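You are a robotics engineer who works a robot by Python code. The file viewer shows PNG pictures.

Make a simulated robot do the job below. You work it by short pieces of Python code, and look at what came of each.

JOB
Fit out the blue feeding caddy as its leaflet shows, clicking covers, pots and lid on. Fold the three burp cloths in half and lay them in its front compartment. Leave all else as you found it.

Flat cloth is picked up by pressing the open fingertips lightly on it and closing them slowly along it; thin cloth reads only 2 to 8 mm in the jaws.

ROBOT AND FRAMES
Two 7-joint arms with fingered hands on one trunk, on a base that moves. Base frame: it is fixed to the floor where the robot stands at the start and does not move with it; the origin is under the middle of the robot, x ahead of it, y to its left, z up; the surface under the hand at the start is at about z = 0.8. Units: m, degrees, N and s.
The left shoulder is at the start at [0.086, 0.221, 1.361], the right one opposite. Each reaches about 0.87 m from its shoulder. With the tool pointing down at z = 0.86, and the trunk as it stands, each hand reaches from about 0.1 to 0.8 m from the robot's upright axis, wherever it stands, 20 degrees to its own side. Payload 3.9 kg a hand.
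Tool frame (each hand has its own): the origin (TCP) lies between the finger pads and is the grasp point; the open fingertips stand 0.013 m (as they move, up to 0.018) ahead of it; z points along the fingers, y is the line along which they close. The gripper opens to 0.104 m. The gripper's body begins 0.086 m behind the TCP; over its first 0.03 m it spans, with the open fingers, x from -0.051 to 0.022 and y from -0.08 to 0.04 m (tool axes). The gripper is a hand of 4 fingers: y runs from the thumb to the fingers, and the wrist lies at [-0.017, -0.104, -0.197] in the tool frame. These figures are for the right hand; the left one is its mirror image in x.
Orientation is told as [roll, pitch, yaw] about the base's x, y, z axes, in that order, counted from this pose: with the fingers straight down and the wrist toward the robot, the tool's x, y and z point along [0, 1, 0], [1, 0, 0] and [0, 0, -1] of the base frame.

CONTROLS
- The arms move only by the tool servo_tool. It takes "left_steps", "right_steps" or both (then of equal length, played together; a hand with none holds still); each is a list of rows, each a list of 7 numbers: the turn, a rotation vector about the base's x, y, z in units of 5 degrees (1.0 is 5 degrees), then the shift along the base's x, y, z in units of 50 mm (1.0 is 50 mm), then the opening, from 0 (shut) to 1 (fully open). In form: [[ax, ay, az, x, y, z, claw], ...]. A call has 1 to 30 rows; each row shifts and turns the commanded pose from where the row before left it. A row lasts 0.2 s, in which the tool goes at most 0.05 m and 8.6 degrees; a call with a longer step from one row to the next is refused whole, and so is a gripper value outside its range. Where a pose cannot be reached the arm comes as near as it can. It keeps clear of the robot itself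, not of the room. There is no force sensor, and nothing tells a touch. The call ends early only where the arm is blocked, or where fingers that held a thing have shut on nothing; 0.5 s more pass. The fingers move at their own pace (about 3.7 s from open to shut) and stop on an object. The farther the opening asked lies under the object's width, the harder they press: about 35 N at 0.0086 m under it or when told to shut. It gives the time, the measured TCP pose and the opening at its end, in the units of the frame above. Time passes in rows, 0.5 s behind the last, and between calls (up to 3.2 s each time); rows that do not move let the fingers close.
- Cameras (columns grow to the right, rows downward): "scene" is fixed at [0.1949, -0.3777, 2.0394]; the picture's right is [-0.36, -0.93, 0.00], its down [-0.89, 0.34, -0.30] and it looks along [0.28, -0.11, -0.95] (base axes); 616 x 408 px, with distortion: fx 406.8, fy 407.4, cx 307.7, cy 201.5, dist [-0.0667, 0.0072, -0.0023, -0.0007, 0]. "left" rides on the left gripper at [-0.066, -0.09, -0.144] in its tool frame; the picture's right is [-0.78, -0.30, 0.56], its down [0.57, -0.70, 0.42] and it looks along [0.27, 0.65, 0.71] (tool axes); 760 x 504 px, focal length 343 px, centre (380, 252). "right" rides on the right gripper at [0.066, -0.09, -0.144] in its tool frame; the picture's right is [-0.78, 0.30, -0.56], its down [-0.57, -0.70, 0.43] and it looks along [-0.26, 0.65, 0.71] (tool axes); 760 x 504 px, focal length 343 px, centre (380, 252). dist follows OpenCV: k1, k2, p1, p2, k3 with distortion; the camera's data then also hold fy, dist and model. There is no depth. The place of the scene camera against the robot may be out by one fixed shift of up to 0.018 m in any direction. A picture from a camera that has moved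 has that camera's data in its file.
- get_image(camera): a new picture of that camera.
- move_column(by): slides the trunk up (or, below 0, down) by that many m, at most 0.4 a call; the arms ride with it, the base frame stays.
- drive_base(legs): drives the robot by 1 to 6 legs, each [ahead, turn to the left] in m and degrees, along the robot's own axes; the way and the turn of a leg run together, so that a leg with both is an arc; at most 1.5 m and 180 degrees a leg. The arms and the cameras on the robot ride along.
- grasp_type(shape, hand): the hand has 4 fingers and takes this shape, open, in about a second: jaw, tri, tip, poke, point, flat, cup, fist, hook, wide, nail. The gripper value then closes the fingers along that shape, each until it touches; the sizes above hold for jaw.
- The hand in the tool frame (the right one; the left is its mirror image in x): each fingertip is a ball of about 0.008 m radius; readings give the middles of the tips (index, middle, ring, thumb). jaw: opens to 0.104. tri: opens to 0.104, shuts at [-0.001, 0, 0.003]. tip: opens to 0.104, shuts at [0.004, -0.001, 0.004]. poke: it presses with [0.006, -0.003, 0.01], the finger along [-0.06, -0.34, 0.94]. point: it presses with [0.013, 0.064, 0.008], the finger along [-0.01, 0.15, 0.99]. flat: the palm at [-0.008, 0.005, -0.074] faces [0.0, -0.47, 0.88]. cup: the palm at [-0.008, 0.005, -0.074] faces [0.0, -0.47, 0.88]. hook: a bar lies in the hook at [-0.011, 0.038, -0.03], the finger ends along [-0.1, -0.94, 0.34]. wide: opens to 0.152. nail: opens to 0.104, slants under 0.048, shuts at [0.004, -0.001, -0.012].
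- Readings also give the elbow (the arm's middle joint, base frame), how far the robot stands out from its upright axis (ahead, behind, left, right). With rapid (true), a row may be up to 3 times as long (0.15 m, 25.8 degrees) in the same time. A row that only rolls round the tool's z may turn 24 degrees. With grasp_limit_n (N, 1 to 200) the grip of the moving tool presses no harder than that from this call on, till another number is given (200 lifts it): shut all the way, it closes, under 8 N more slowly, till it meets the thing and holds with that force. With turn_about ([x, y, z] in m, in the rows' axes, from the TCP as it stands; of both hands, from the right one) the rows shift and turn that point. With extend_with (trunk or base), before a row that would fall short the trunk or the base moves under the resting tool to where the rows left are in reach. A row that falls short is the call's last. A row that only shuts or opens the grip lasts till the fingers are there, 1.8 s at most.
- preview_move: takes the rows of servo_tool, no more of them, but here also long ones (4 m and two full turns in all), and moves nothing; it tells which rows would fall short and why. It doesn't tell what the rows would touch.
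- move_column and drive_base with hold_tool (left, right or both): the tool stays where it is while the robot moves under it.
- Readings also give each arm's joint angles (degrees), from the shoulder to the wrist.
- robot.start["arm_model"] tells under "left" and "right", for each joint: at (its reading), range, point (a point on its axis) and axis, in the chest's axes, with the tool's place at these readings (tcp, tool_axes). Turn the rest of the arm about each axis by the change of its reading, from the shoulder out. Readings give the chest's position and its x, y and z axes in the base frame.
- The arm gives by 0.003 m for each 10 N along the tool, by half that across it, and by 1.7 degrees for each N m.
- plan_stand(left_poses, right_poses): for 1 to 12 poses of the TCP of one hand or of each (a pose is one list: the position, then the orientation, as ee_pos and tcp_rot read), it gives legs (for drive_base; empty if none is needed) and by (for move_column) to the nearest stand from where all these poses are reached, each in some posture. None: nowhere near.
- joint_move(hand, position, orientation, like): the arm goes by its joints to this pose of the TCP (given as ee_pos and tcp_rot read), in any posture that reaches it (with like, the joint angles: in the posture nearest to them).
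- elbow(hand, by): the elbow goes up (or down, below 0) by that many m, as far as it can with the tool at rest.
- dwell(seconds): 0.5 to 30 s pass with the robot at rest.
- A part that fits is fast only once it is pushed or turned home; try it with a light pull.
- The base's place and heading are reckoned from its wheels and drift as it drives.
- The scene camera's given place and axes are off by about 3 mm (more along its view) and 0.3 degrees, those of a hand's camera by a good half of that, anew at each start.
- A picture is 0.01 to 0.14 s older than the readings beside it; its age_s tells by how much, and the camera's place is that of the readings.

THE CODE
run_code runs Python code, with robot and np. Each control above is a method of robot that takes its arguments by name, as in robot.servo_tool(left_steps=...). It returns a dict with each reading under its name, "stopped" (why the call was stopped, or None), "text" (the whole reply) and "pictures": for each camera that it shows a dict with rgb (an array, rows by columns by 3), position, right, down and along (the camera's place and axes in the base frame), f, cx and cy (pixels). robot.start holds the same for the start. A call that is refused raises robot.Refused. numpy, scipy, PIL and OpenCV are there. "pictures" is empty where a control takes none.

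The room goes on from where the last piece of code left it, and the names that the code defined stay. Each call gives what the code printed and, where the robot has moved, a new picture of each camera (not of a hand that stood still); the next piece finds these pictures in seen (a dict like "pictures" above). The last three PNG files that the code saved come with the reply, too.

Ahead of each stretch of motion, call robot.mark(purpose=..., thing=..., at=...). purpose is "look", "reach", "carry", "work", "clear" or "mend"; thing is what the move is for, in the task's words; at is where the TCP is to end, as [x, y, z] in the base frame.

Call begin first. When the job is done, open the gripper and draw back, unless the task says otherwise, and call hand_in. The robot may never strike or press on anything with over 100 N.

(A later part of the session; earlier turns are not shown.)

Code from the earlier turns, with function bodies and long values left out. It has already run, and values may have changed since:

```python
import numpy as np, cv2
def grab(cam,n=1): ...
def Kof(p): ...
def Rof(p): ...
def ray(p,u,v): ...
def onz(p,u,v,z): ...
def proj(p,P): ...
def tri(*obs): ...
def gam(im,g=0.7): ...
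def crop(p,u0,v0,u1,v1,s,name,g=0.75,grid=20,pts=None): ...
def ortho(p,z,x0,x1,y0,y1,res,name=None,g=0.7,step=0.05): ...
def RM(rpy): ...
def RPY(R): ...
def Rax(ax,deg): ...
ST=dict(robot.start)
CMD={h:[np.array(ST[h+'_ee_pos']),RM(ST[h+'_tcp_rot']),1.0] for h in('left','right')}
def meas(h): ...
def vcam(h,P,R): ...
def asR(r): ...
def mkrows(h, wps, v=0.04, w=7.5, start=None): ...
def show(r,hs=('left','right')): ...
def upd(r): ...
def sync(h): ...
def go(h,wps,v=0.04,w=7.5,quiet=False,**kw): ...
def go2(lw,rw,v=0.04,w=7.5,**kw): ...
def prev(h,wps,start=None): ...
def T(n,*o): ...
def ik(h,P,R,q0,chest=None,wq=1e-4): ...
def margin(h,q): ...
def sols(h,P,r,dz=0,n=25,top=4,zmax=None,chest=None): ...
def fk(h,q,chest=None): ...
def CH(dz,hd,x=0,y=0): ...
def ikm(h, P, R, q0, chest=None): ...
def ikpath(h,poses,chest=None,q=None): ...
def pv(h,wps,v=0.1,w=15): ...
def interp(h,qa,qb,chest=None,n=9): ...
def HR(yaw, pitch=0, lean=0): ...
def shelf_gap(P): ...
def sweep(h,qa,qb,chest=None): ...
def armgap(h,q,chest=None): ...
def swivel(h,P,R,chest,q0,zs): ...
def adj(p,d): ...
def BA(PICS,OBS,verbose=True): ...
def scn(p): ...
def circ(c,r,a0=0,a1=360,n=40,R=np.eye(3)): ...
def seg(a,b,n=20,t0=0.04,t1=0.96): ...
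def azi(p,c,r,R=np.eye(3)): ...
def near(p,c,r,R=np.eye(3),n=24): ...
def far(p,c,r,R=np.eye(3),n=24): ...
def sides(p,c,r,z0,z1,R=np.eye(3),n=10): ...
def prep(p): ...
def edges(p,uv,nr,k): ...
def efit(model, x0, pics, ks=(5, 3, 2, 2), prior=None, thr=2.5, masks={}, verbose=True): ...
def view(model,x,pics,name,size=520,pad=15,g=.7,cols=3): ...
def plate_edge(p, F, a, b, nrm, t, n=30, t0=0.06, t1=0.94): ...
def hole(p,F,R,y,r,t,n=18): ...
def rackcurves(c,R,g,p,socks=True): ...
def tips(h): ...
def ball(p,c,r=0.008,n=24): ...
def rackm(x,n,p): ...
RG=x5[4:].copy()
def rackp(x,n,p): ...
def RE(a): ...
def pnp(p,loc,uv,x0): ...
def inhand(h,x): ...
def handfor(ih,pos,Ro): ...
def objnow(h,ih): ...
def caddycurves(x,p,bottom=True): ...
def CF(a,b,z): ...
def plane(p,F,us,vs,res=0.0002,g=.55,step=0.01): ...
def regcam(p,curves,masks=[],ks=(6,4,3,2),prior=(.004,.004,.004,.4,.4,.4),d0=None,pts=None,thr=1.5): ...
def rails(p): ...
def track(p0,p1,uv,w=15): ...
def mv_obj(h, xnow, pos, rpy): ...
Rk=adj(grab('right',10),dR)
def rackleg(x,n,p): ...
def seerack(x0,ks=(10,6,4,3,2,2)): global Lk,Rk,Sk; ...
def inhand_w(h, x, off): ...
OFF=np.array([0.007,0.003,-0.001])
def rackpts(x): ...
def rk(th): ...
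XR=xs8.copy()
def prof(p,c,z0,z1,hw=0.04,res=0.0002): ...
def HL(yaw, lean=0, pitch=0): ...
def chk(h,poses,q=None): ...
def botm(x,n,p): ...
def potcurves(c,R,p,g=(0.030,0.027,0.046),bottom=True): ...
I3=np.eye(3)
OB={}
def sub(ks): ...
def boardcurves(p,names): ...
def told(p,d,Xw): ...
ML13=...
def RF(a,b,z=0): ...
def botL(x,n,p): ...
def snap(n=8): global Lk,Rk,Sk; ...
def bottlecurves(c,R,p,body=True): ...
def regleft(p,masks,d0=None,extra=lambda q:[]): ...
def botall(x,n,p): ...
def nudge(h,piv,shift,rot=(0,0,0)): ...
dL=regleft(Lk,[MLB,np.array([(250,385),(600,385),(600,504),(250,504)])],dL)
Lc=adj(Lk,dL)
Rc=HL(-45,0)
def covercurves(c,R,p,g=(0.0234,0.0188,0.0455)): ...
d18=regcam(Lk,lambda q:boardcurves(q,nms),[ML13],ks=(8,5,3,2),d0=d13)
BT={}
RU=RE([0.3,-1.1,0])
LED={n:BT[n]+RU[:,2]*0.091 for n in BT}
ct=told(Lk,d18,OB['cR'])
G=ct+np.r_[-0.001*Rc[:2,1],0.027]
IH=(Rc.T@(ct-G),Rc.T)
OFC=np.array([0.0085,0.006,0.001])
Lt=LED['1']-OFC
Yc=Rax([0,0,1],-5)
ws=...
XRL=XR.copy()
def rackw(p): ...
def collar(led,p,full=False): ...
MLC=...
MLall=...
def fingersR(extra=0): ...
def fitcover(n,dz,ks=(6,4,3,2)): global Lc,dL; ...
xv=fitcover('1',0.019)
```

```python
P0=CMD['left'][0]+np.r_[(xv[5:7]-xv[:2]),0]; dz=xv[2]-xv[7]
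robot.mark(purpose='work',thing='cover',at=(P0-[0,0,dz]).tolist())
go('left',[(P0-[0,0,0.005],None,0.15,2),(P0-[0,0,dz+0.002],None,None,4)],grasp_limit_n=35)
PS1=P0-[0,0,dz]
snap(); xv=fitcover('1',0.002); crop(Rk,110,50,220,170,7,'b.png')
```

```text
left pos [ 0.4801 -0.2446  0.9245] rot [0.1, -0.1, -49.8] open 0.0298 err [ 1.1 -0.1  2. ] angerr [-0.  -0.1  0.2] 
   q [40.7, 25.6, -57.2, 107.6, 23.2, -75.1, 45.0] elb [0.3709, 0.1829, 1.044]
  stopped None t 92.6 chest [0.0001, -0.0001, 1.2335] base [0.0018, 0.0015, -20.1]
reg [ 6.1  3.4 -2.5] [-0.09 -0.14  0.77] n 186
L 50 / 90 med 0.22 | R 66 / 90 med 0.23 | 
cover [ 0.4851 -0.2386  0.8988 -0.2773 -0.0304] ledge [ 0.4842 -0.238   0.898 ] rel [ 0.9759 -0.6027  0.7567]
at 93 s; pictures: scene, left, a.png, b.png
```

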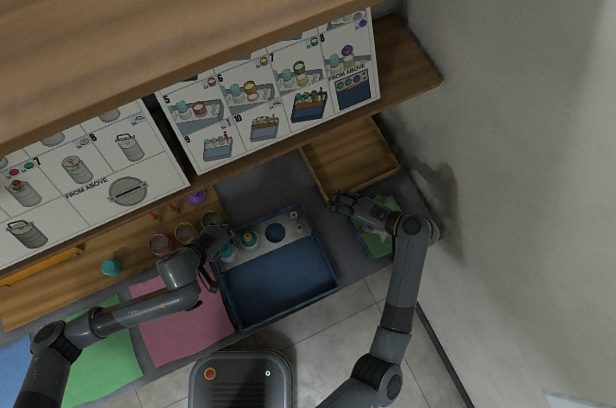

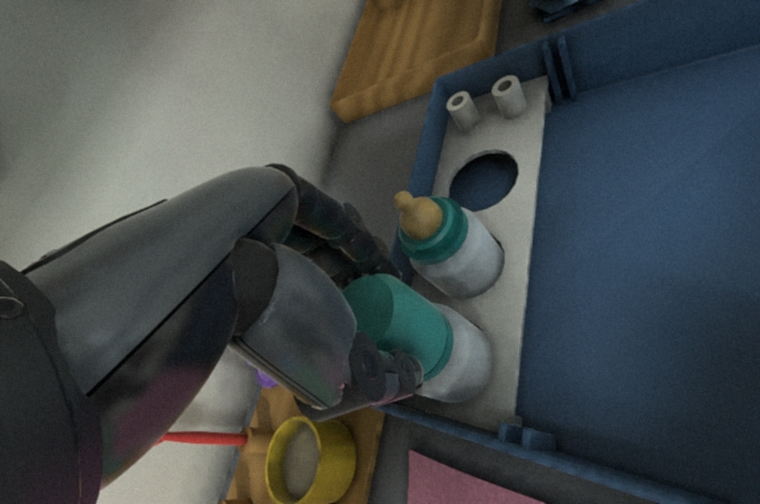

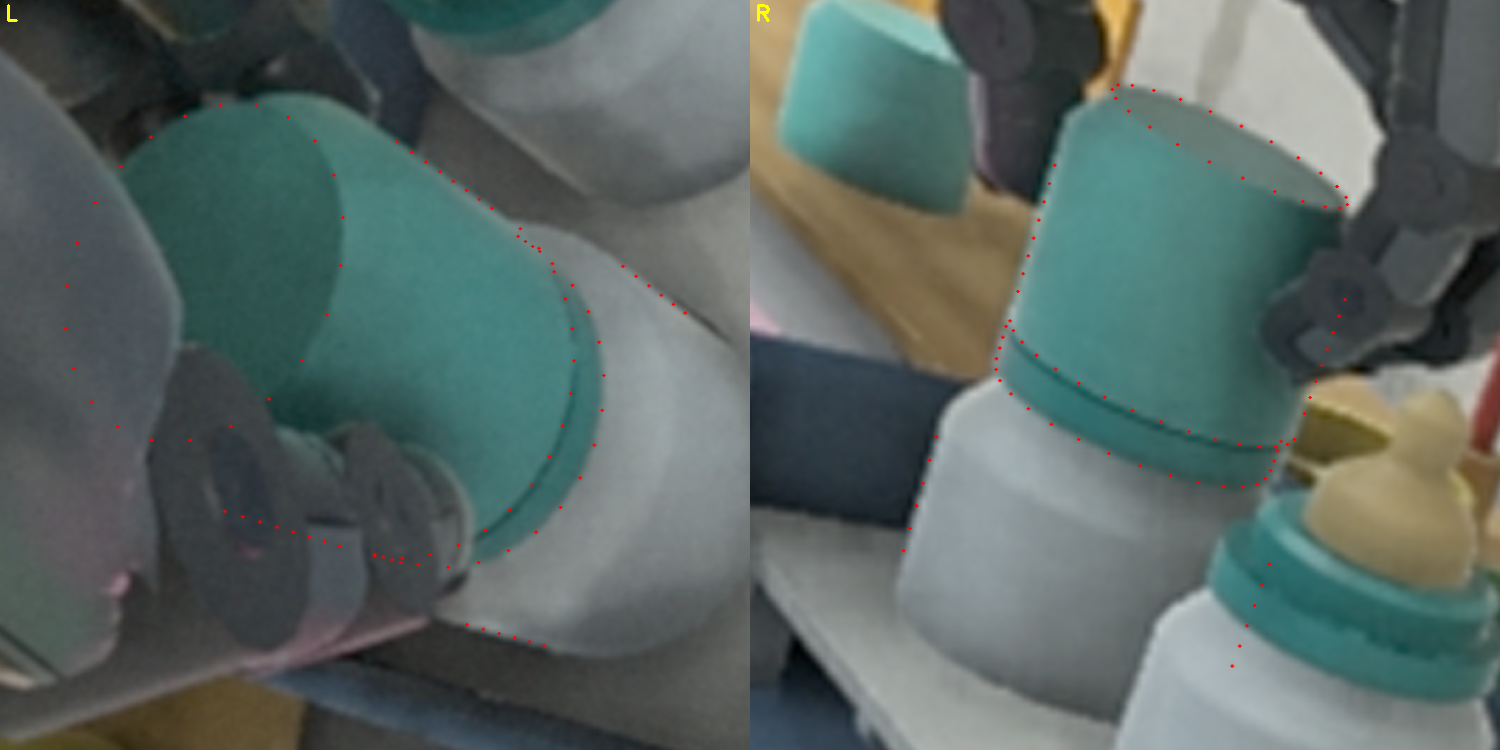

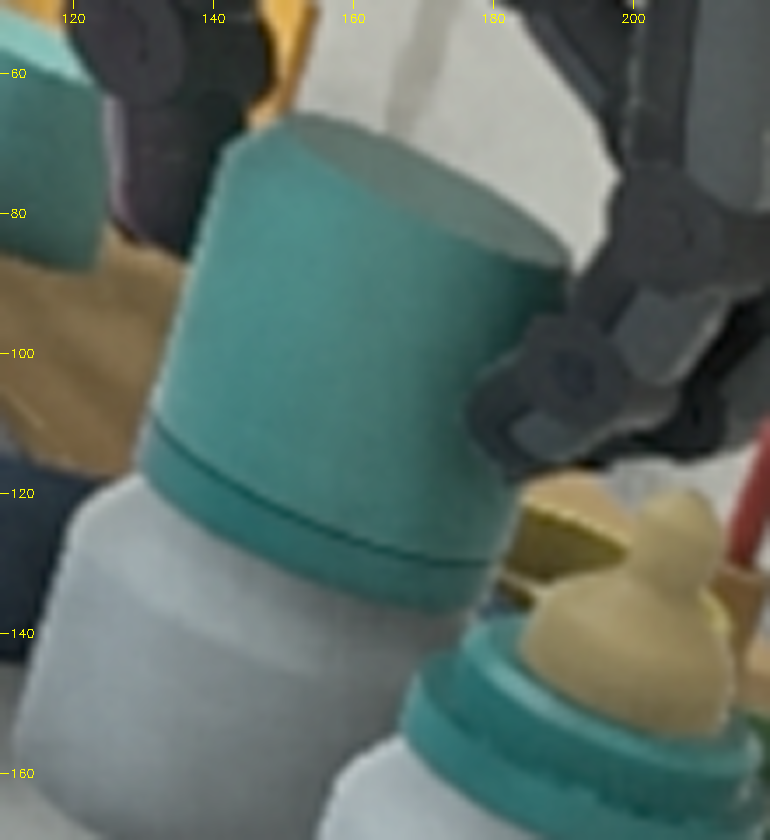

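```python
go('left',[(PS1-[0,0,0.009],None,None,4)])
snap(); crop(Rk,110,50,220,170,7,'b.png'); xv=fitcover('1',0.0)
```

```text
left pos [ 0.4801 -0.2445  0.924 ] rot [0.1, -0.5, -49.8] open 0.0298 err [1.1 0.  8.5] angerr [-0.3 -0.4  0.2] 
   q [40.5, 25.6, -57.3, 107.3, 22.8, -74.5, 45.0] elb [0.37, 0.183, 1.0431]
  stopped None t 93.5 chest [-0.0012, 0.0008, 1.2338] base [0.0018, 0.0015, -20.1]
reg [ 6.1  3.3 -2.2] [-0.1  -0.12  0.79] n 184
L 51 / 90 med 0.27 | R 69 / 90 med 0.24 | 
cover [ 0.4852 -0.2386  0.8986 -0.122  -0.0974] ledge [ 0.4844 -0.2378  0.8977] rel [ 0.7358 -0.8494  0.8712]
at 94 s; pictures: scene, b.png, a.png
```

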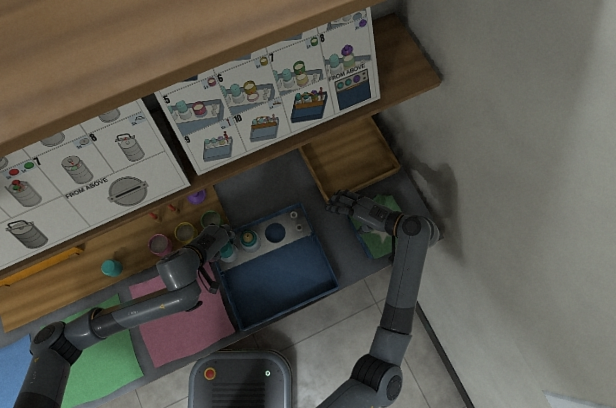

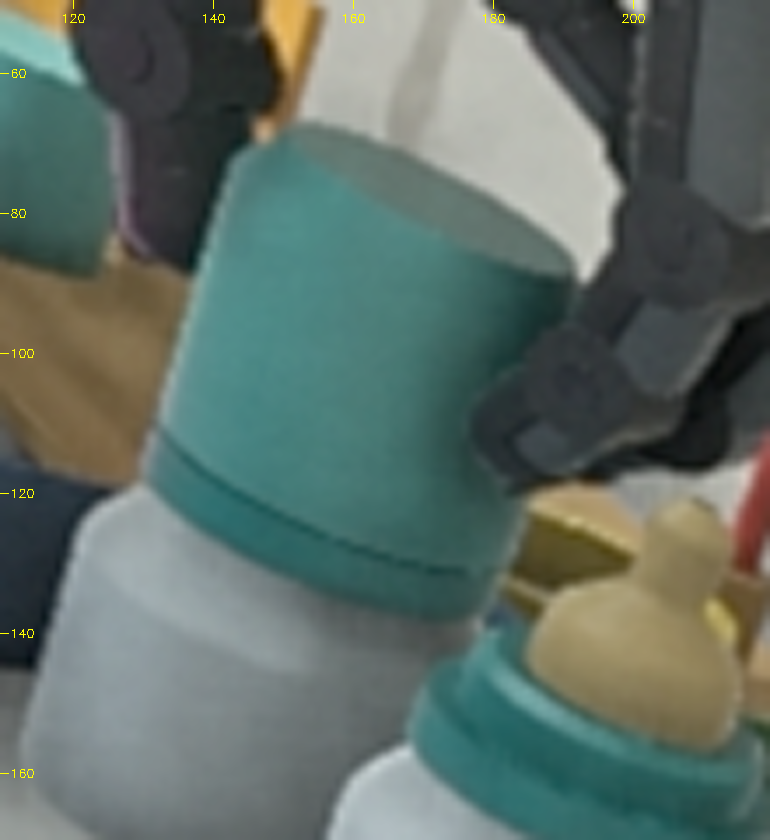

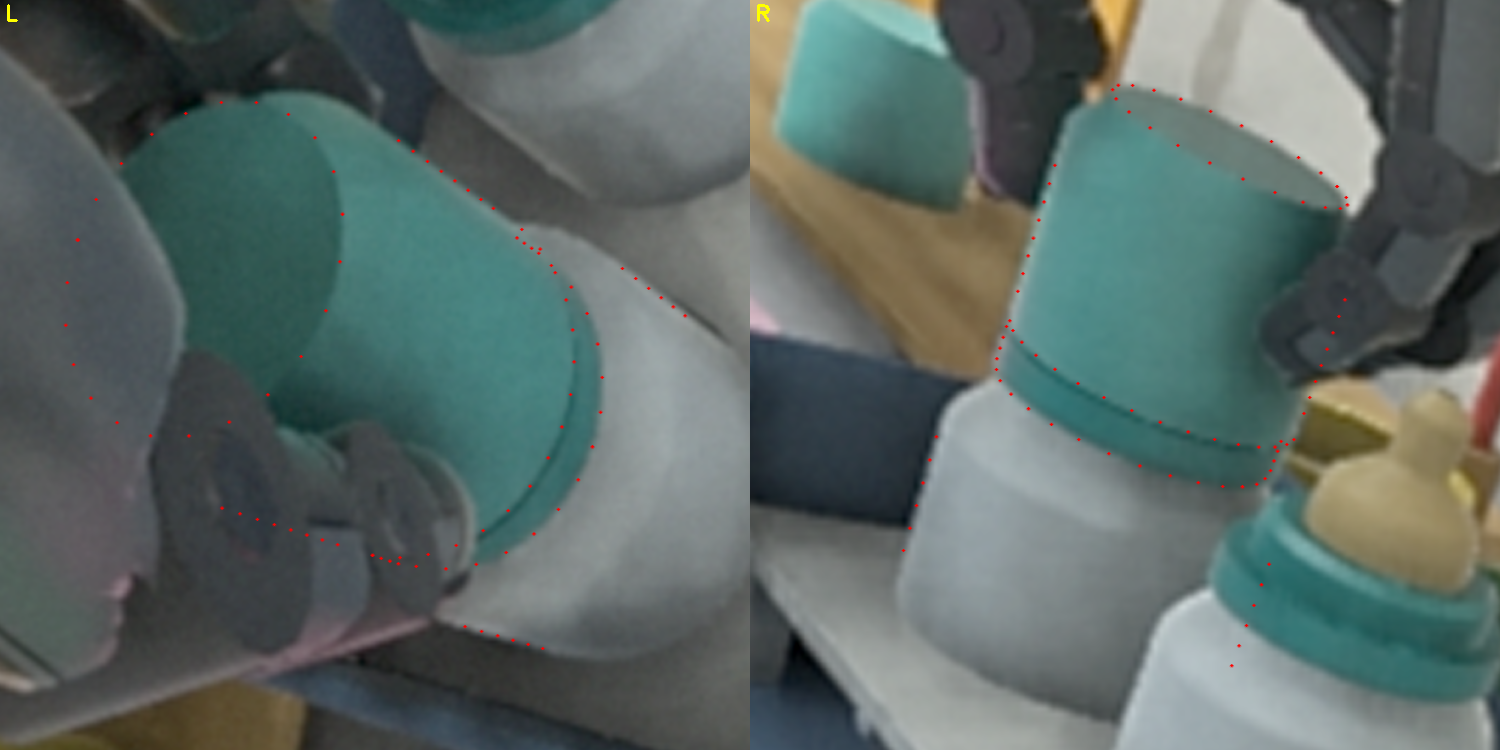

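```python
go('left',[(PS1-[0,0,0.015],None,None,3)])
snap(); crop(Rk,110,50,220,170,7,'b.png')
go('left',[(PS1+[0,0,0.006],None,None,4)])
snap(); crop(Rk,110,50,220,170,7,'c.png')
```

```text
left pos [ 0.4799 -0.2448  0.9219] rot [0.2, -0.8, -49.8] open 0.0315 err [ 0.9 -0.3 12.4] angerr [-0.5 -0.7  0.2] 
   q [40.3, 25.5, -57.5, 107.0, 22.3, -74.0, 44.9] elb [0.3701, 0.1828, 1.042]
  stopped None t 94.4 chest [-0.0025, 0.0016, 1.2336] base [0.0018, 0.0015, -20.1]
left pos [ 0.4809 -0.2446  0.9302] rot [0.2, 0.0, -49.8] open 0.03 err [ 1.9 -0.1 -0.3] angerr [ 0.1 -0.2  0.2] 
   q [41.6, 26.1, -57.3, 108.0, 24.1, -75.6, 45.4] elb [0.3749, 0.183, 1.0479]
  stopped None t 95.7 chest [0.0002, -0.0004, 1.2338] base [0.0018, 0.0015, -20.1]
at 96 s; pictures: scene, left, b.png, c.png
```

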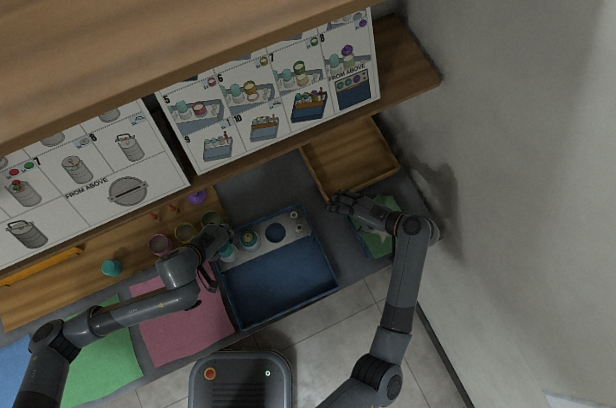

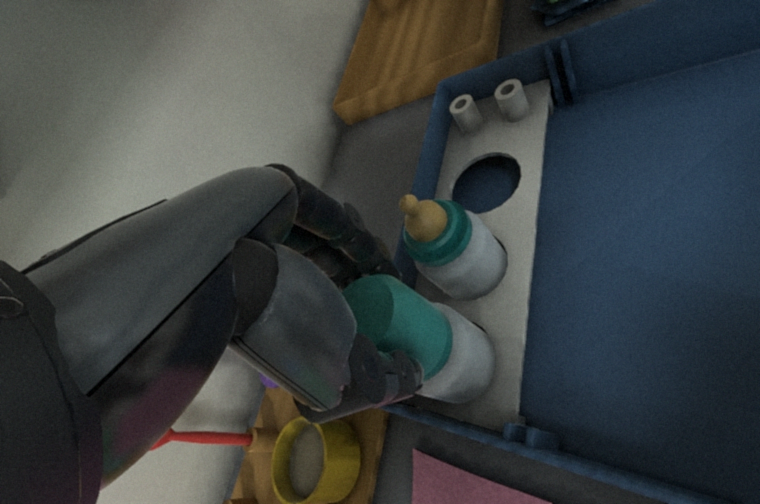

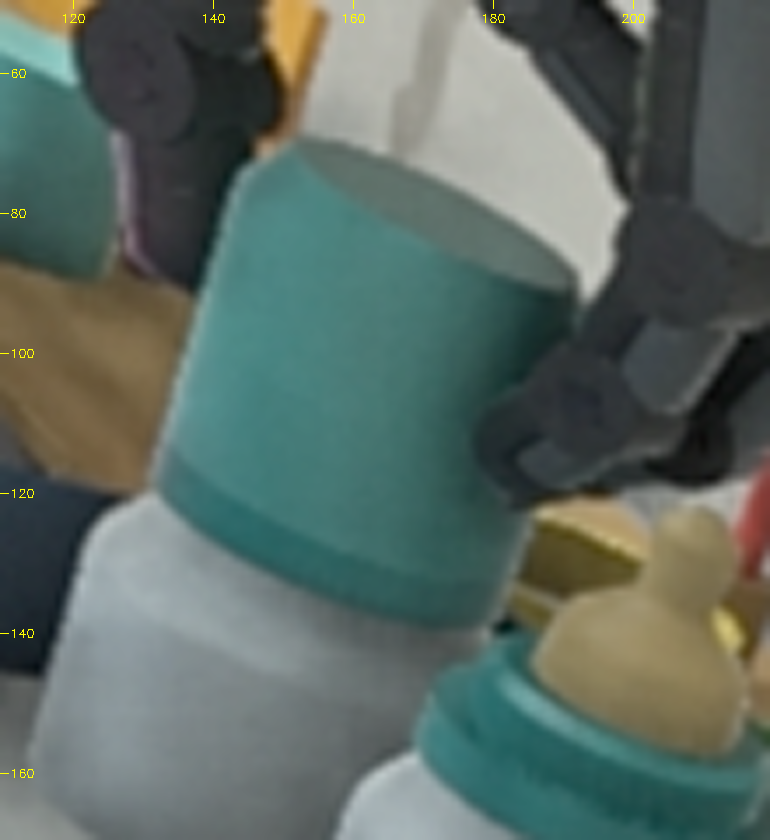

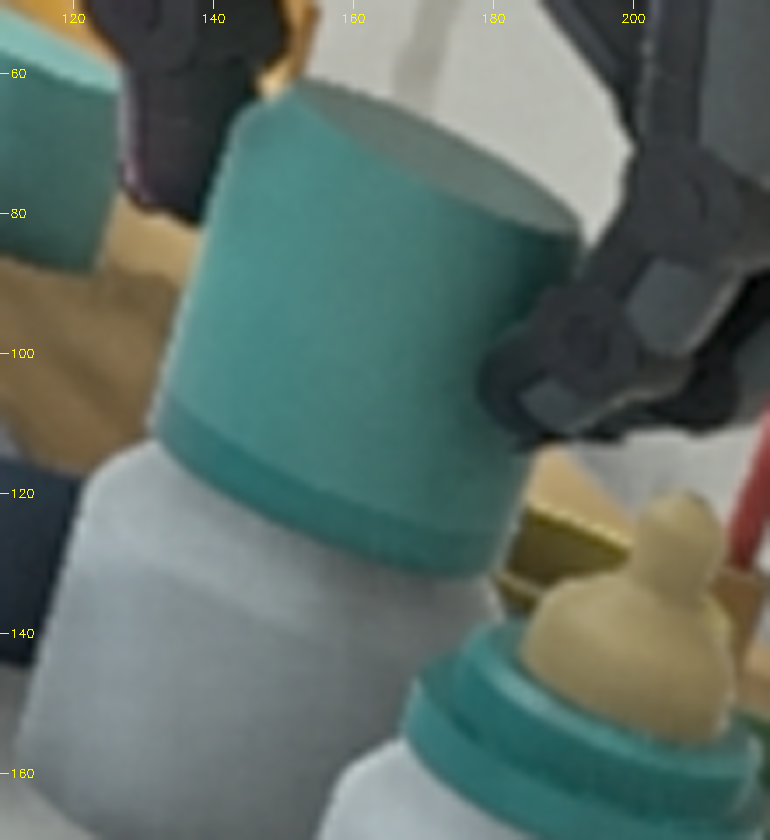

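```python
go('left',[(PS1-[0,0,0.002],None,None,2)],quiet=True)
robot.mark(purpose='clear',thing='cover',at=(PS1+[0,0,0.04]).tolist())
go('left',[(None,None,0.56,1),(PS1+[-0.003,0.002,0.04],None,0.6,2)],quiet=True)
G=told(Lk,d18,OB['cL']) if False else OB['cL']-np.array([0.003,0.006,0]); G[2]=0.836
robot.mark(purpose='reach',thing='cover',at=G.tolist())
ws=[([0.49,-0.13,0.955],HL(-48,0),0.64),([0.555,0.07,0.895],Rc,0.64),(G+[0,0,0.036],Rc,0.64,2)]
chk('left',ws)
go('left',ws)
snap()
nms=['cL','pink','yel','grn']
d18=regcam(Lk,lambda q:boardcurves(q,nms),[ML13],ks=(8,5,3,2),d0=d18); print((told(Lk,d18,OB['cL'])-OB['cL'])*1000)
view(lambda x,n,p:boardcurves(p,nms),None,dict(L=adj(Lk,d18)),'a.png',size=800)
```

```text
[ 0.49  -0.13   0.955] err 0.000 m17 [ 29.  43. -46. 127.  29. -78.  41.] elb [0.35 0.28 1.05] shelf 0.064 wall 0.178
   [0.555 0.07  0.895] err 0.001 m18 [ -0.  64. -22. 126.  44. -54.  21.] elb [0.26 0.42 1.1 ] shelf 0.089 wall 0.096
   [0.565 0.099 0.872] err 0.000 m21 [ -3.  66. -20. 123.  47. -49.  16.] elb [0.25 0.42 1.11] shelf 0.113 wall 0.083
left pos [0.5674 0.0995 0.8717] rot [-0.1, -0.3, -44.7] open 0.0645 err [ 2.   0.2 -0.3] angerr [-0.3 -0.1  0.3] 
   q [-1.1, 71.2, -24.7, 122.5, 47.5, -44.2, 20.7] elb [0.2591, 0.43, 1.1291]
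  stopped None t 101.2 chest [0.0002, -0.0003, 1.2341] base [0.0018, 0.0015, -20.1]
reg [0.5 2.7 1.7] [ 0.63 -0.19  0.52] n 128
[-1.2891 -6.0097 -1.8757]
at 101 s; pictures: scene, left, a.png
```

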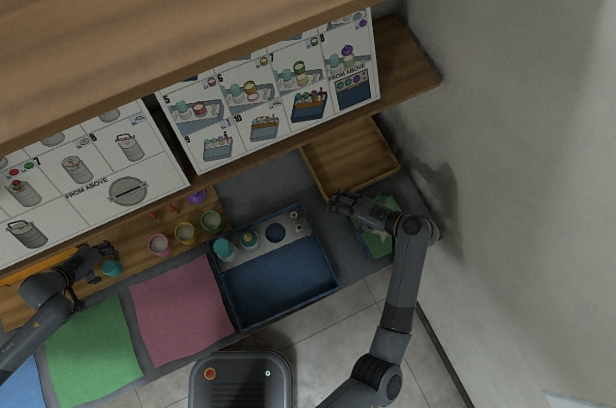

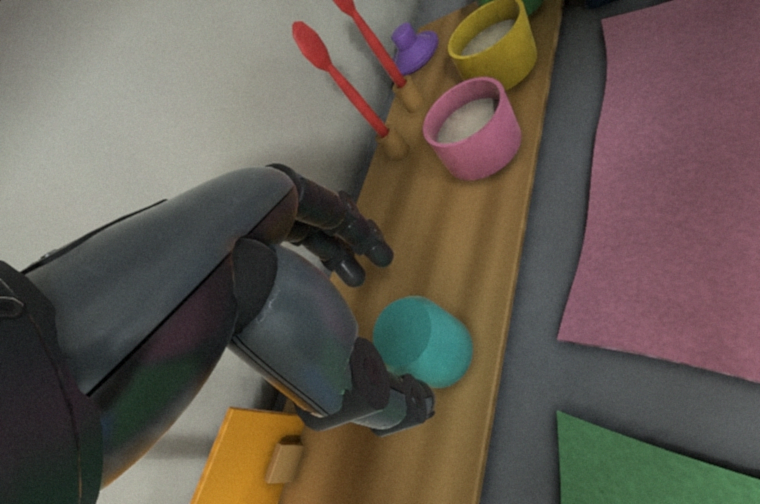

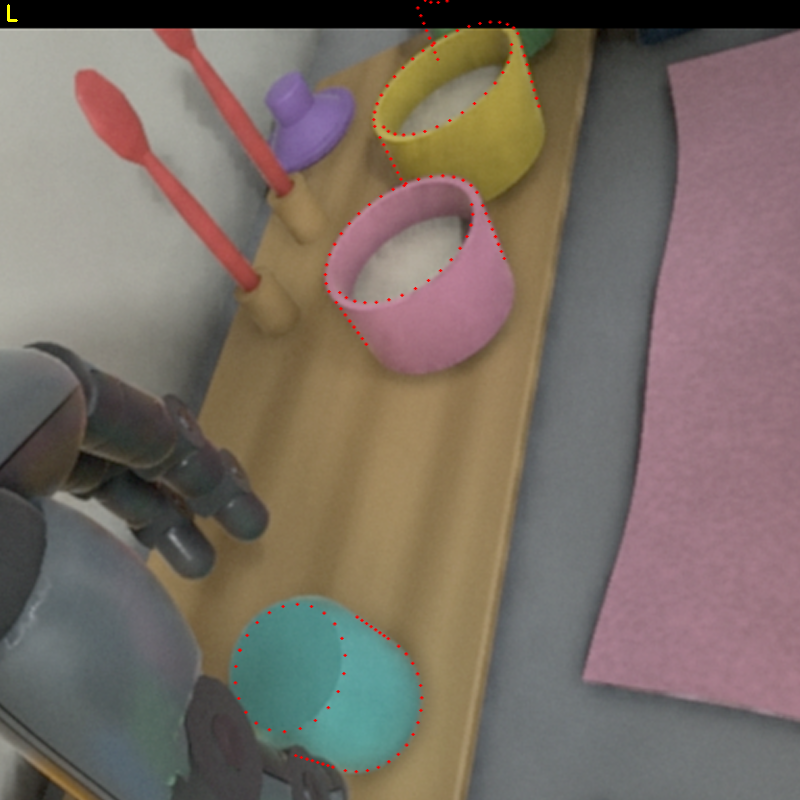

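```python
G=CMD['left'][0]-[0.0005,0,0.036]
robot.mark(purpose='reach',thing='cover',at=G.tolist())
go('left',[(G,None,0.64,3),(None,None,0.15,2)],grasp_limit_n=35)
Lt=LED['2']-OFC+[0.0008,-0.0015,0]
ws=[(G+[0,0,0.035],Rc,None,2),(*handfor(IH,[0.515,-0.05,0.91],Yc),None),(*handfor(IH,[0.495,-0.17,0.956],Yc),None),(*handfor(IH,np.r_[Lt[:2],0.955],Yc),None),(*handfor(IH,np.r_[Lt[:2],0.914],Yc),None,3)]
if 0.026<ST['left_opening']<0.05:
    robot.mark(purpose='carry',thing='cover',at=(Lt+[0,0,0.027]).tolist())
    go('left',ws); snap(); xv=fitcover('2',0.016)
```

```text
left pos [0.5658 0.0992 0.8353] rot [-0.1, -0.3, -44.7] open 0.0336 err [ 0.9 -0.1 -0.7] angerr [-0.3 -0.1  0.3] 
   q [-1.0, 67.0, -28.3, 118.4, 43.3, -41.9, 19.6] elb [0.254, 0.422, 1.108]
  stopped None t 103.6 chest [0.0002, -0.0003, 1.2341] base [0.0018, 0.0015, -20.1]
left pos [ 0.4852 -0.3167  0.9402] rot [-0.1, -0.1, -49.9] open 0.0321 err [ 1.6  0.1 -0.8] angerr [-0.1  0.   0.1] 
   q [50.7, 15.8, -59.4, 93.6, 25.8, -73.6, 46.8] elb [0.3818, 0.115, 1.0691]
  stopped None t 107.7 chest [0.0002, -0.0003, 1.2345] base [0.0018, 0.0015, -20.1]
reg [ 6.5  5.1 -1.1] [-0.17 -0.18  0.77] n 138
L 52 / 90 med 0.30 | R 73 / 90 med 0.26 | 
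cover [ 0.4925 -0.3088  0.9141 -0.2027  0.6629] ledge [ 0.4914 -0.3094  0.8977] rel [ 1.1252  0.6254 16.3541]
at 108 s; pictures: scene, left, a.png
```

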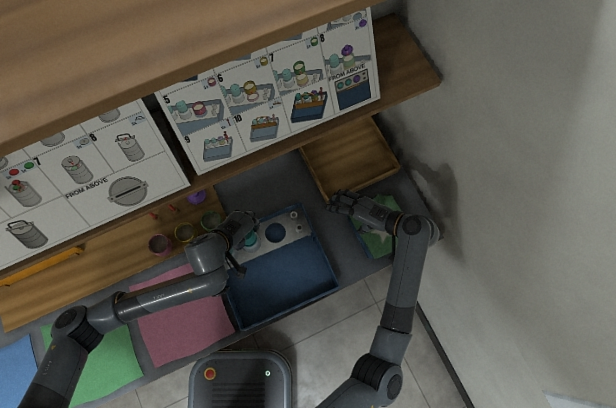

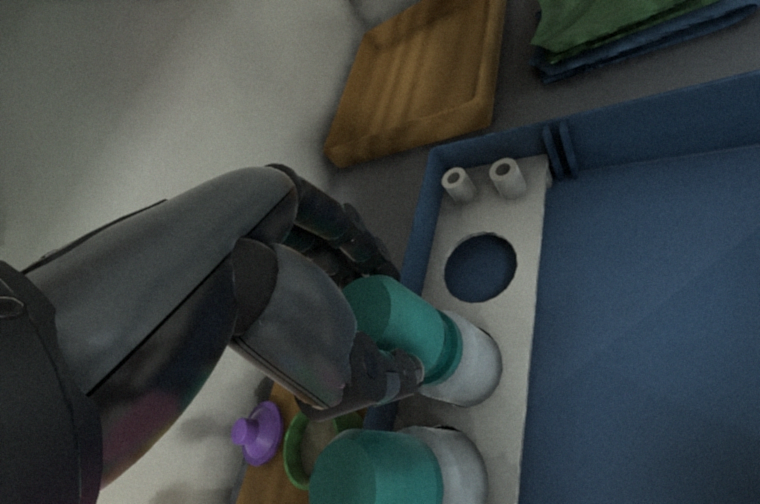

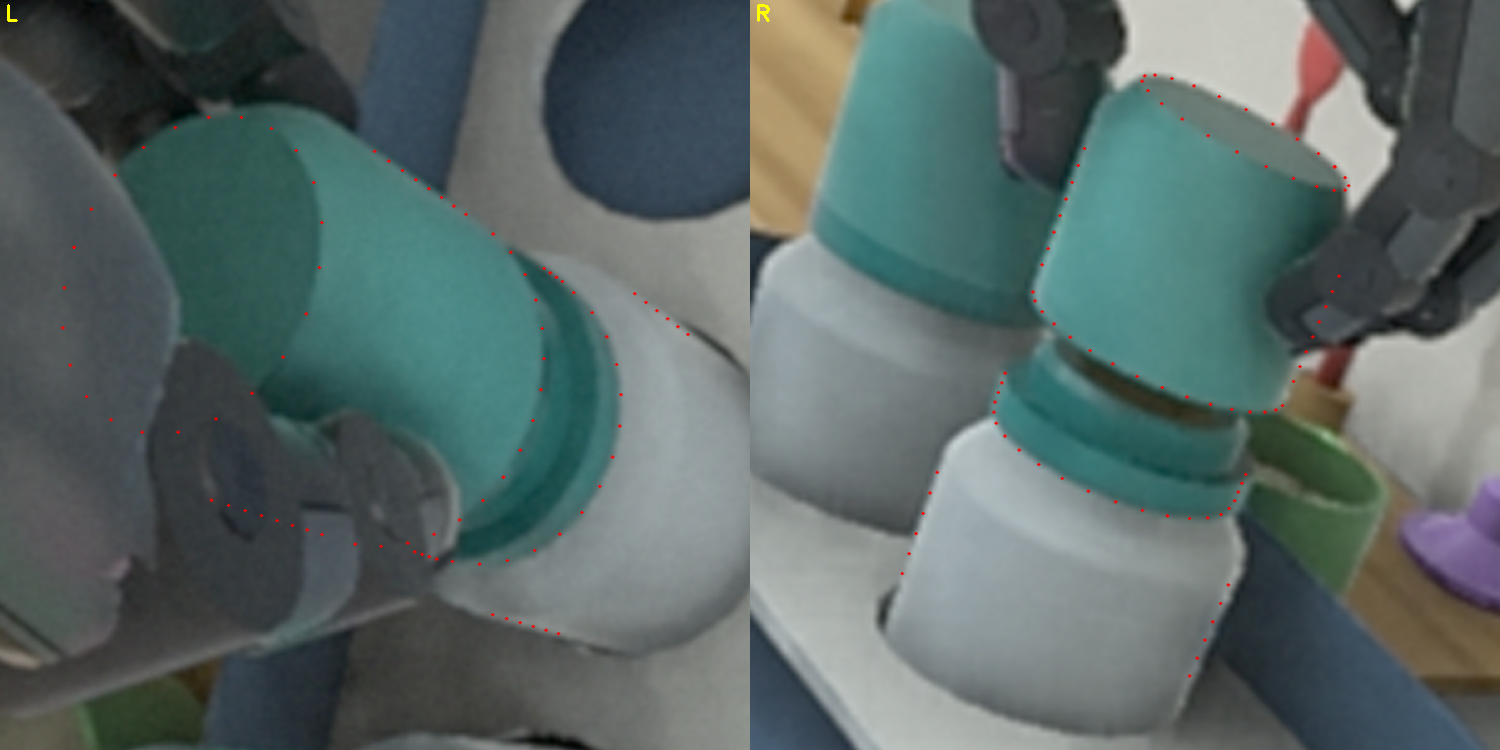

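```python
P0=CMD['left'][0]+np.r_[(xv[5:7]-xv[:2])+[0.0005,-0.0004],0]; dz=xv[2]-xv[7]; PS1=P0-[0,0,dz]
robot.mark(purpose='work',thing='cover',at=PS1.tolist())
go('left',[(P0-[0,0,0.004],None,None,1),(PS1-[0,0,0.002],None,None,4)])
if meas('left')[0][2]-PS1[2]<0.0015:
    go('left',[(PS1-[0,0,0.015],None,None,4)])
    snap(); crop(Rk,140,80,260,200,6,'b.png')
    go('left',[(PS1+[0,0,0.006],None,None,4)])
snap(); crop(Rk,140,80,260,200,6,'c.png')
```

```text
left pos [ 0.4845 -0.3181  0.924 ] rot [-0.2, -0.3, -49.9] open 0.0321 err [ 1.5 -0.3  1.4] angerr [-0.4 -0.   0.1] 
   q [50.3, 15.9, -61.2, 92.1, 25.1, -71.2, 47.8] elb [0.3811, 0.1157, 1.0662]
  stopped None t 109.1 chest [-0.0003, 0.0001, 1.234] base [0.0018, 0.0015, -20.1]
left pos [ 0.4838 -0.3185  0.9222] rot [0.0, -0.7, -50.0] open 0.0321 err [ 0.8 -0.7 12.6] angerr [-0.5 -0.4 -0. ] 
   q [50.2, 15.6, -61.4, 91.5, 24.5, -70.6, 47.7] elb [0.38, 0.115, 1.0651]
  stopped None t 110.2 chest [-0.002, 0.0016, 1.2337] base [0.0018, 0.0015, -20.1]
left pos [ 0.4838 -0.3182  0.93  ] rot [0.1, 0.1, -50.0] open 0.0307 err [ 0.8 -0.4 -0.6] angerr [ 0.1 -0.  -0. ] 
   q [50.8, 15.7, -60.6, 92.5, 25.6, -72.5, 47.4] elb [0.3821, 0.1141, 1.0679]
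  stopped None t 111.4 chest [0.0, -0.0002, 1.2337] base [0.0018, 0.0015, -20.1]
at 111 s; pictures: scene, left, b.png, c.png
```

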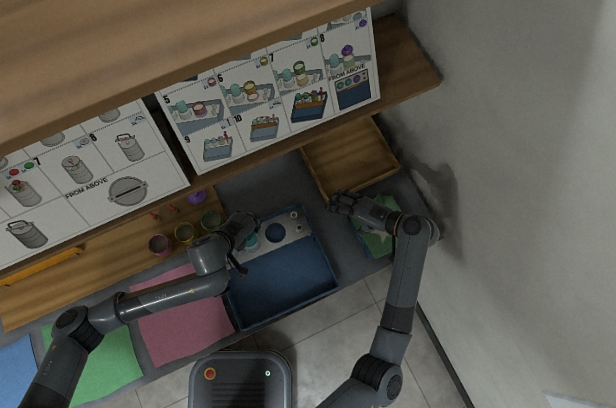

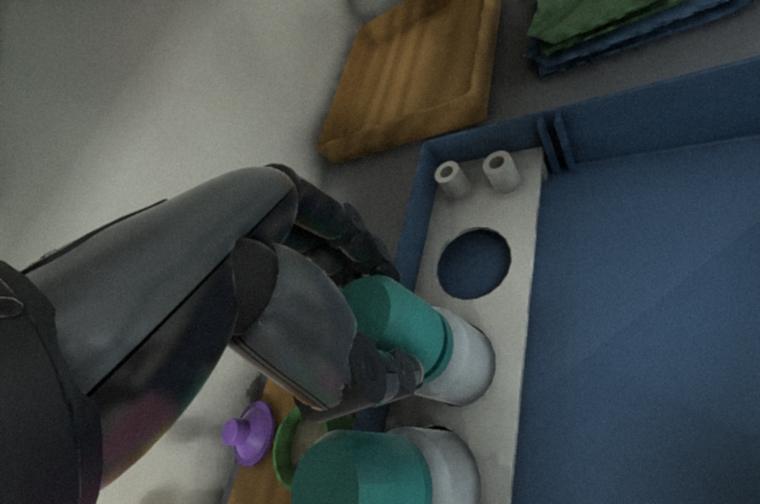

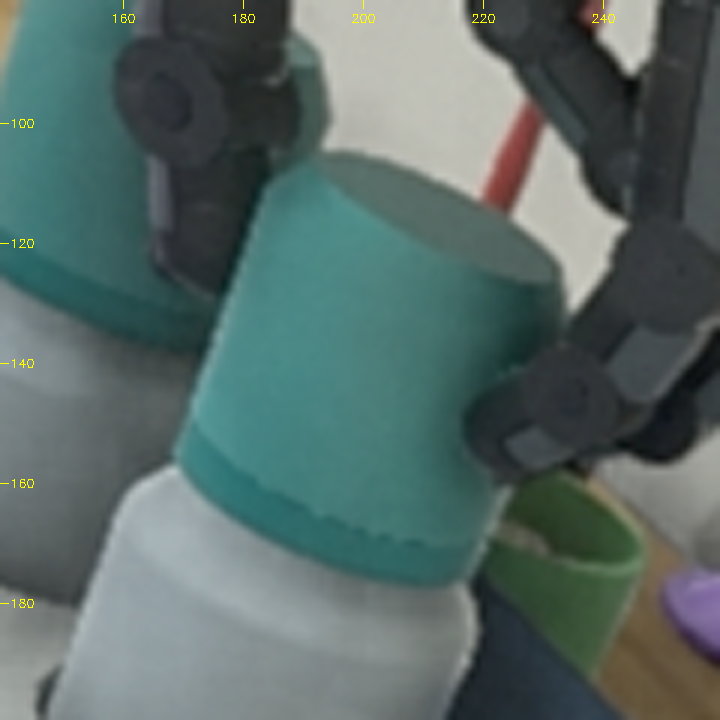

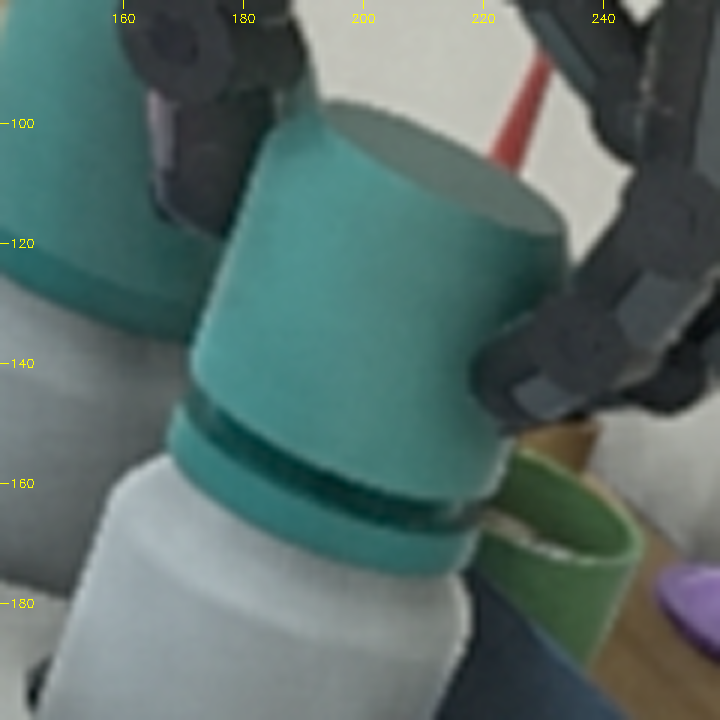

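```python
robot.mark(purpose='mend',thing='cover',at=PS1.tolist())
go('left',[(PS1+[0,0,0.014],None,None,2)])
snap(); xv=fitcover('2',0.014)
```

```text
left pos [ 0.4844 -0.3181  0.9383] rot [0.0, 0.1, -50.0] open 0.033 err [ 1.4 -0.3 -0.3] angerr [ 0.1  0.1 -0. ] 
   q [51.2, 15.8, -59.9, 93.2, 26.2, -73.5, 47.2] elb [0.3829, 0.1131, 1.0699]
  stopped None t 112.1 chest [0.0001, -0.0004, 1.2338] base [0.0018, 0.0015, -20.1]
reg [ 6.5  5.4 -1.6] [-0.23 -0.16  0.75] n 137
L 52 / 90 med 0.28 | R 73 / 90 med 0.27 | 
cover [ 0.4919 -0.3096  0.9119 -0.4315  0.6317] ledge [ 0.4918 -0.3098  0.8975] rel [ 0.0533  0.1366 14.3581]
at 112 s; pictures: scene, left, a.png
```

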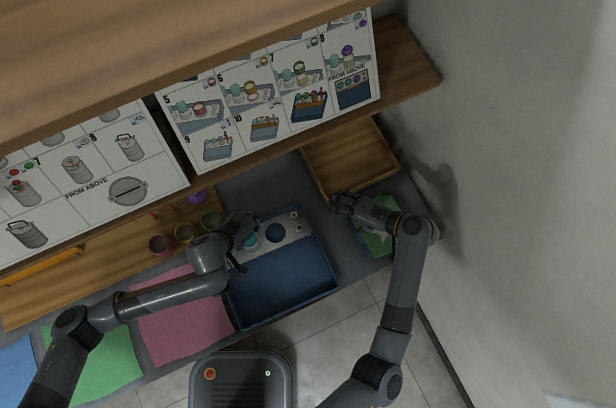

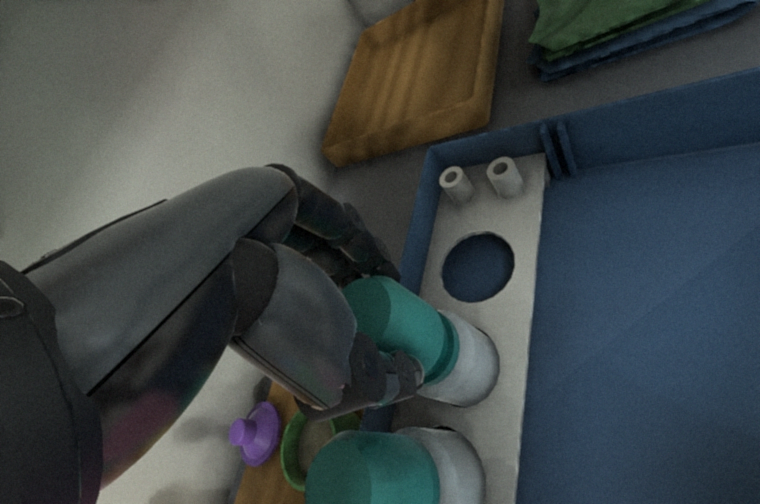

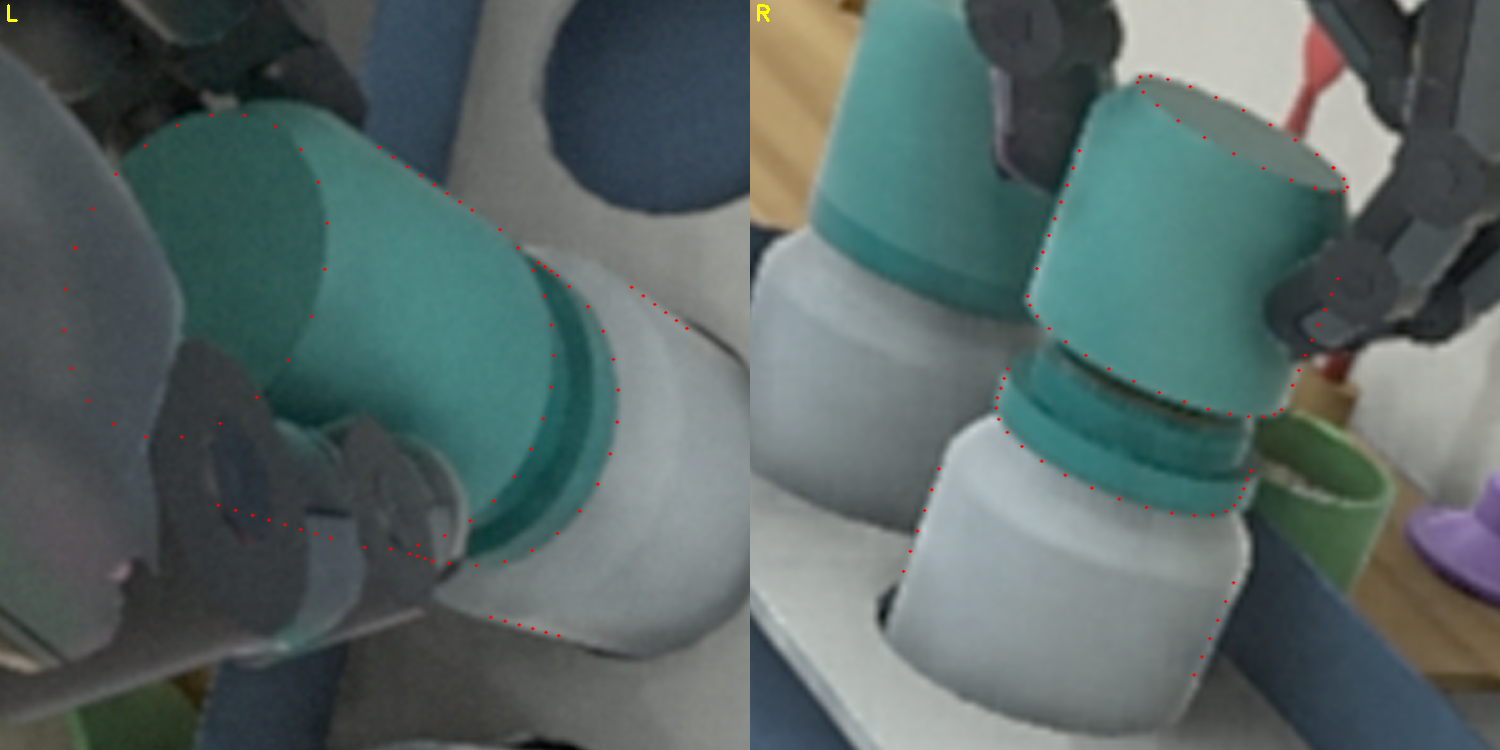

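```python
w=nudge('left',objnow('left',IH)[:3],[0,0,-0.014],[0.4,-0.4,0]); PS1=w[0]
robot.mark(purpose='work',thing='cover',at=PS1.tolist())
go('left',[(PS1,w[1],None,3),(PS1-[0,0,0.0195],None,None,6),(None,None,None,1)])
snap(); crop(Rk,140,80,260,200,6,'b.png')
go('left',[(PS1+[0,0,0.005],None,None,4)])
snap(); crop(Rk,140,80,260,200,6,'c.png')
```

```text
left pos [ 0.4829 -0.3194  0.9207] rot [0.5, -0.7, -50.0] open 0.033 err [ 0.1 -1.4 15.6] angerr [-0.6 -0.4 -0. ] 
   q [50.0, 14.9, -61.4, 91.0, 23.9, -70.9, 47.4] elb [0.378, 0.112, 1.064]
  stopped None t 114.2 chest [-0.0031, 0.002, 1.2342] base [0.0018, 0.0015, -20.1]
left pos [ 0.4833 -0.3184  0.9289] rot [0.5, 0.2, -50.0] open 0.0309 err [ 0.5 -0.4 -0.7] angerr [ 0.1  0.1 -0. ] 
   q [50.5, 15.2, -60.5, 92.2, 25.0, -72.9, 47.1] elb [0.38, 0.112, 1.0659]
  stopped None t 115.5 chest [-0.0001, -0.0003, 1.2338] base [0.0018, 0.0015, -20.1]
at 115 s; pictures: scene, left, b.png, c.png
```

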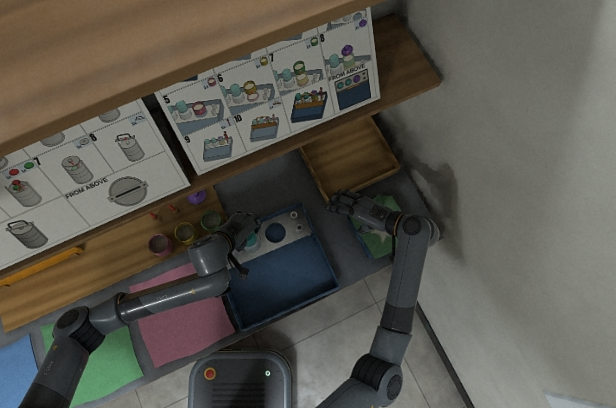

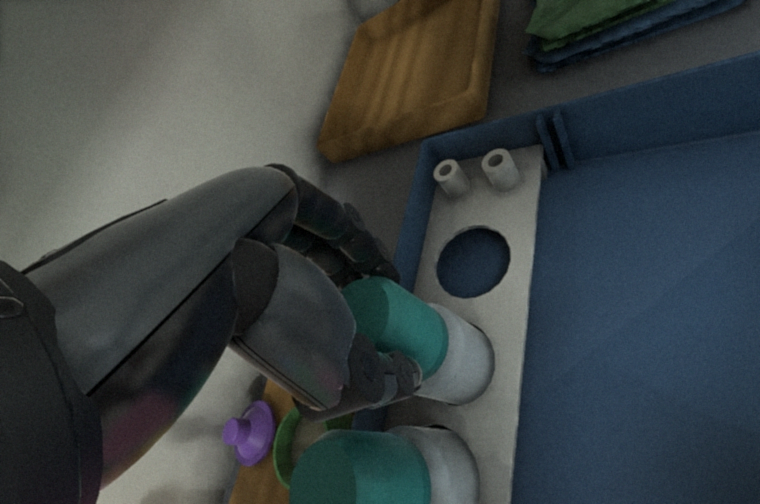

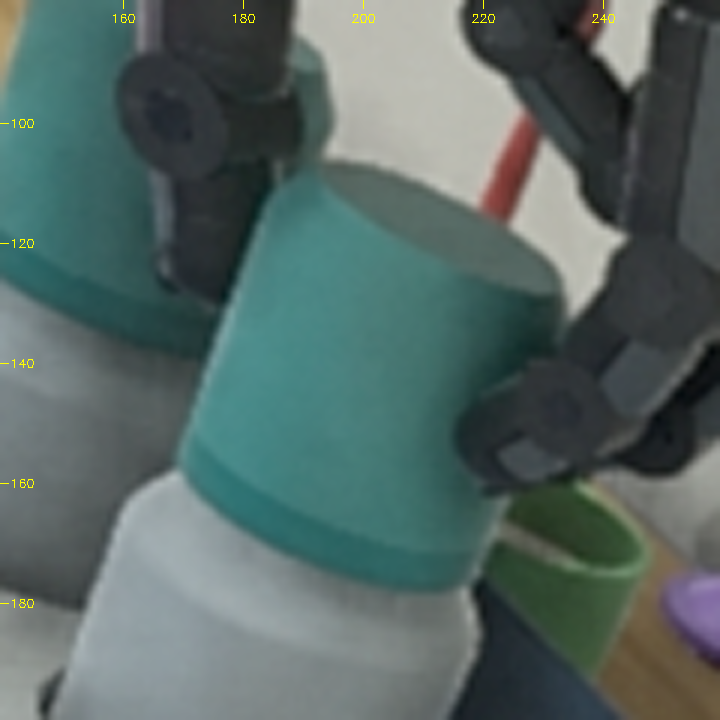

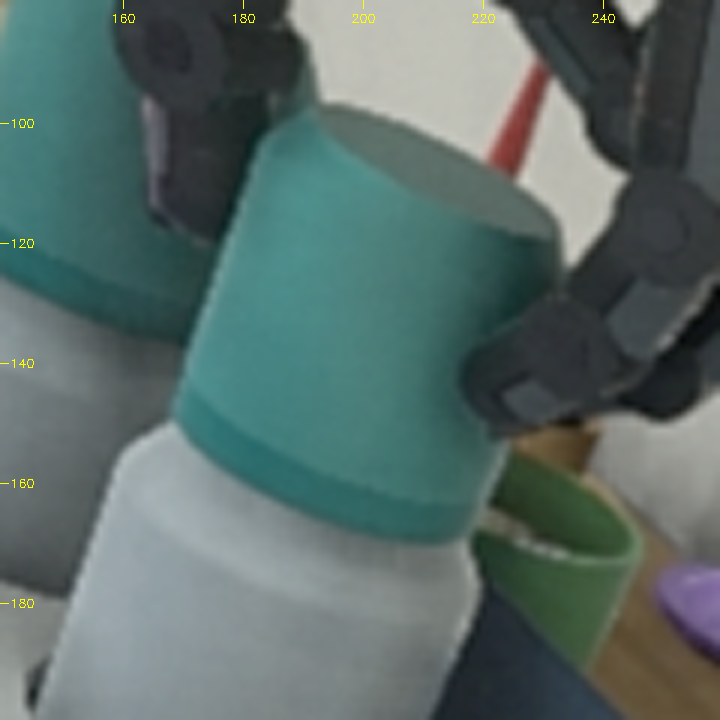

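```python
go('left',[(PS1-[0,0,0.0025],None,None,2)],quiet=True)
robot.mark(purpose='clear',thing='cover',at=(PS1+[0,0,0.045]).tolist())
go('left',[(None,None,0.54,1),(PS1+[0,0,0.043],None,0.6,2)],quiet=True)
Rp=HL(-40,15); G=OB['pink']-np.array([0.003,0.006,0.001])+[0,0,-0.007]
robot.mark(purpose='reach',thing='pink pot',at=G.tolist())
ws=[([0.51,-0.20,0.966],HL(-46,6),0.75),([0.555,-0.085,0.905],Rp,0.75),(G+[-0.004,-0.004,0.032],Rp,0.75,2)]
chk('left',ws)
go('left',ws)
snap()
nms=['pink','yel','grn']
def potcurves(c,R,p,g=(0.030,0.027,0.046),bottom=True):
    r,ri,h=g; Z=lambda z:np.array(c)+R[:,2]*z   # c: middle of the rim
    return [far(p,Z(0),r,R,20),near(p,Z(0),ri,R,16)]+sides(p,c,r,-0.003,-0.032,R,8)
d18=regcam(Lk,lambda q:boardcurves(q,nms),[ML13],ks=(8,5,3,2),d0=d18); print((told(Lk,d18,OB['pink'])-OB['pink'])*1000)
view(lambda x,n,p:boardcurves(p,nms),None,dict(L=adj(Lk,d18)),'a.png',size=900,pad=40)
```

```text
[ 0.51  -0.2    0.966] err 0.000 m30 [ 43.  32. -55. 114.  25. -82.  46.] elb [0.39 0.21 1.07] shelf 0.061 wall 0.169
   [ 0.555 -0.085  0.905] err 0.000 m27 [ 32.  46. -56. 117.  15. -77.  45.] elb [0.36 0.29 1.07] shelf 0.093 wall 0.123
   [ 0.574 -0.062  0.88 ] err 0.000 m30 [ 30.  49. -55. 114.  15. -70.  44.] elb [0.35 0.31 1.07] shelf 0.109 wall 0.102
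left pos [ 0.5752 -0.0619  0.8793] rot [14.9, 0.0, -40.0] open 0.0758 err [ 1.   0.  -0.4] angerr [-0.1  0.1  0. ] 
   q [30.2, 48.8, -55.3, 114.1, 15.5, -70.2, 44.4] elb [0.3539, 0.307, 1.069]
  stopped None t 120.9 chest [0.0002, 0.0001, 1.2339] base [0.0018, 0.0015, -20.1]
reg [4.5 2.6 0.7] [ 0.97 -0.09  0.71] n 140
[-4.4416 -6.8138 -1.376 ]
at 121 s; pictures: scene, left, a.png
```

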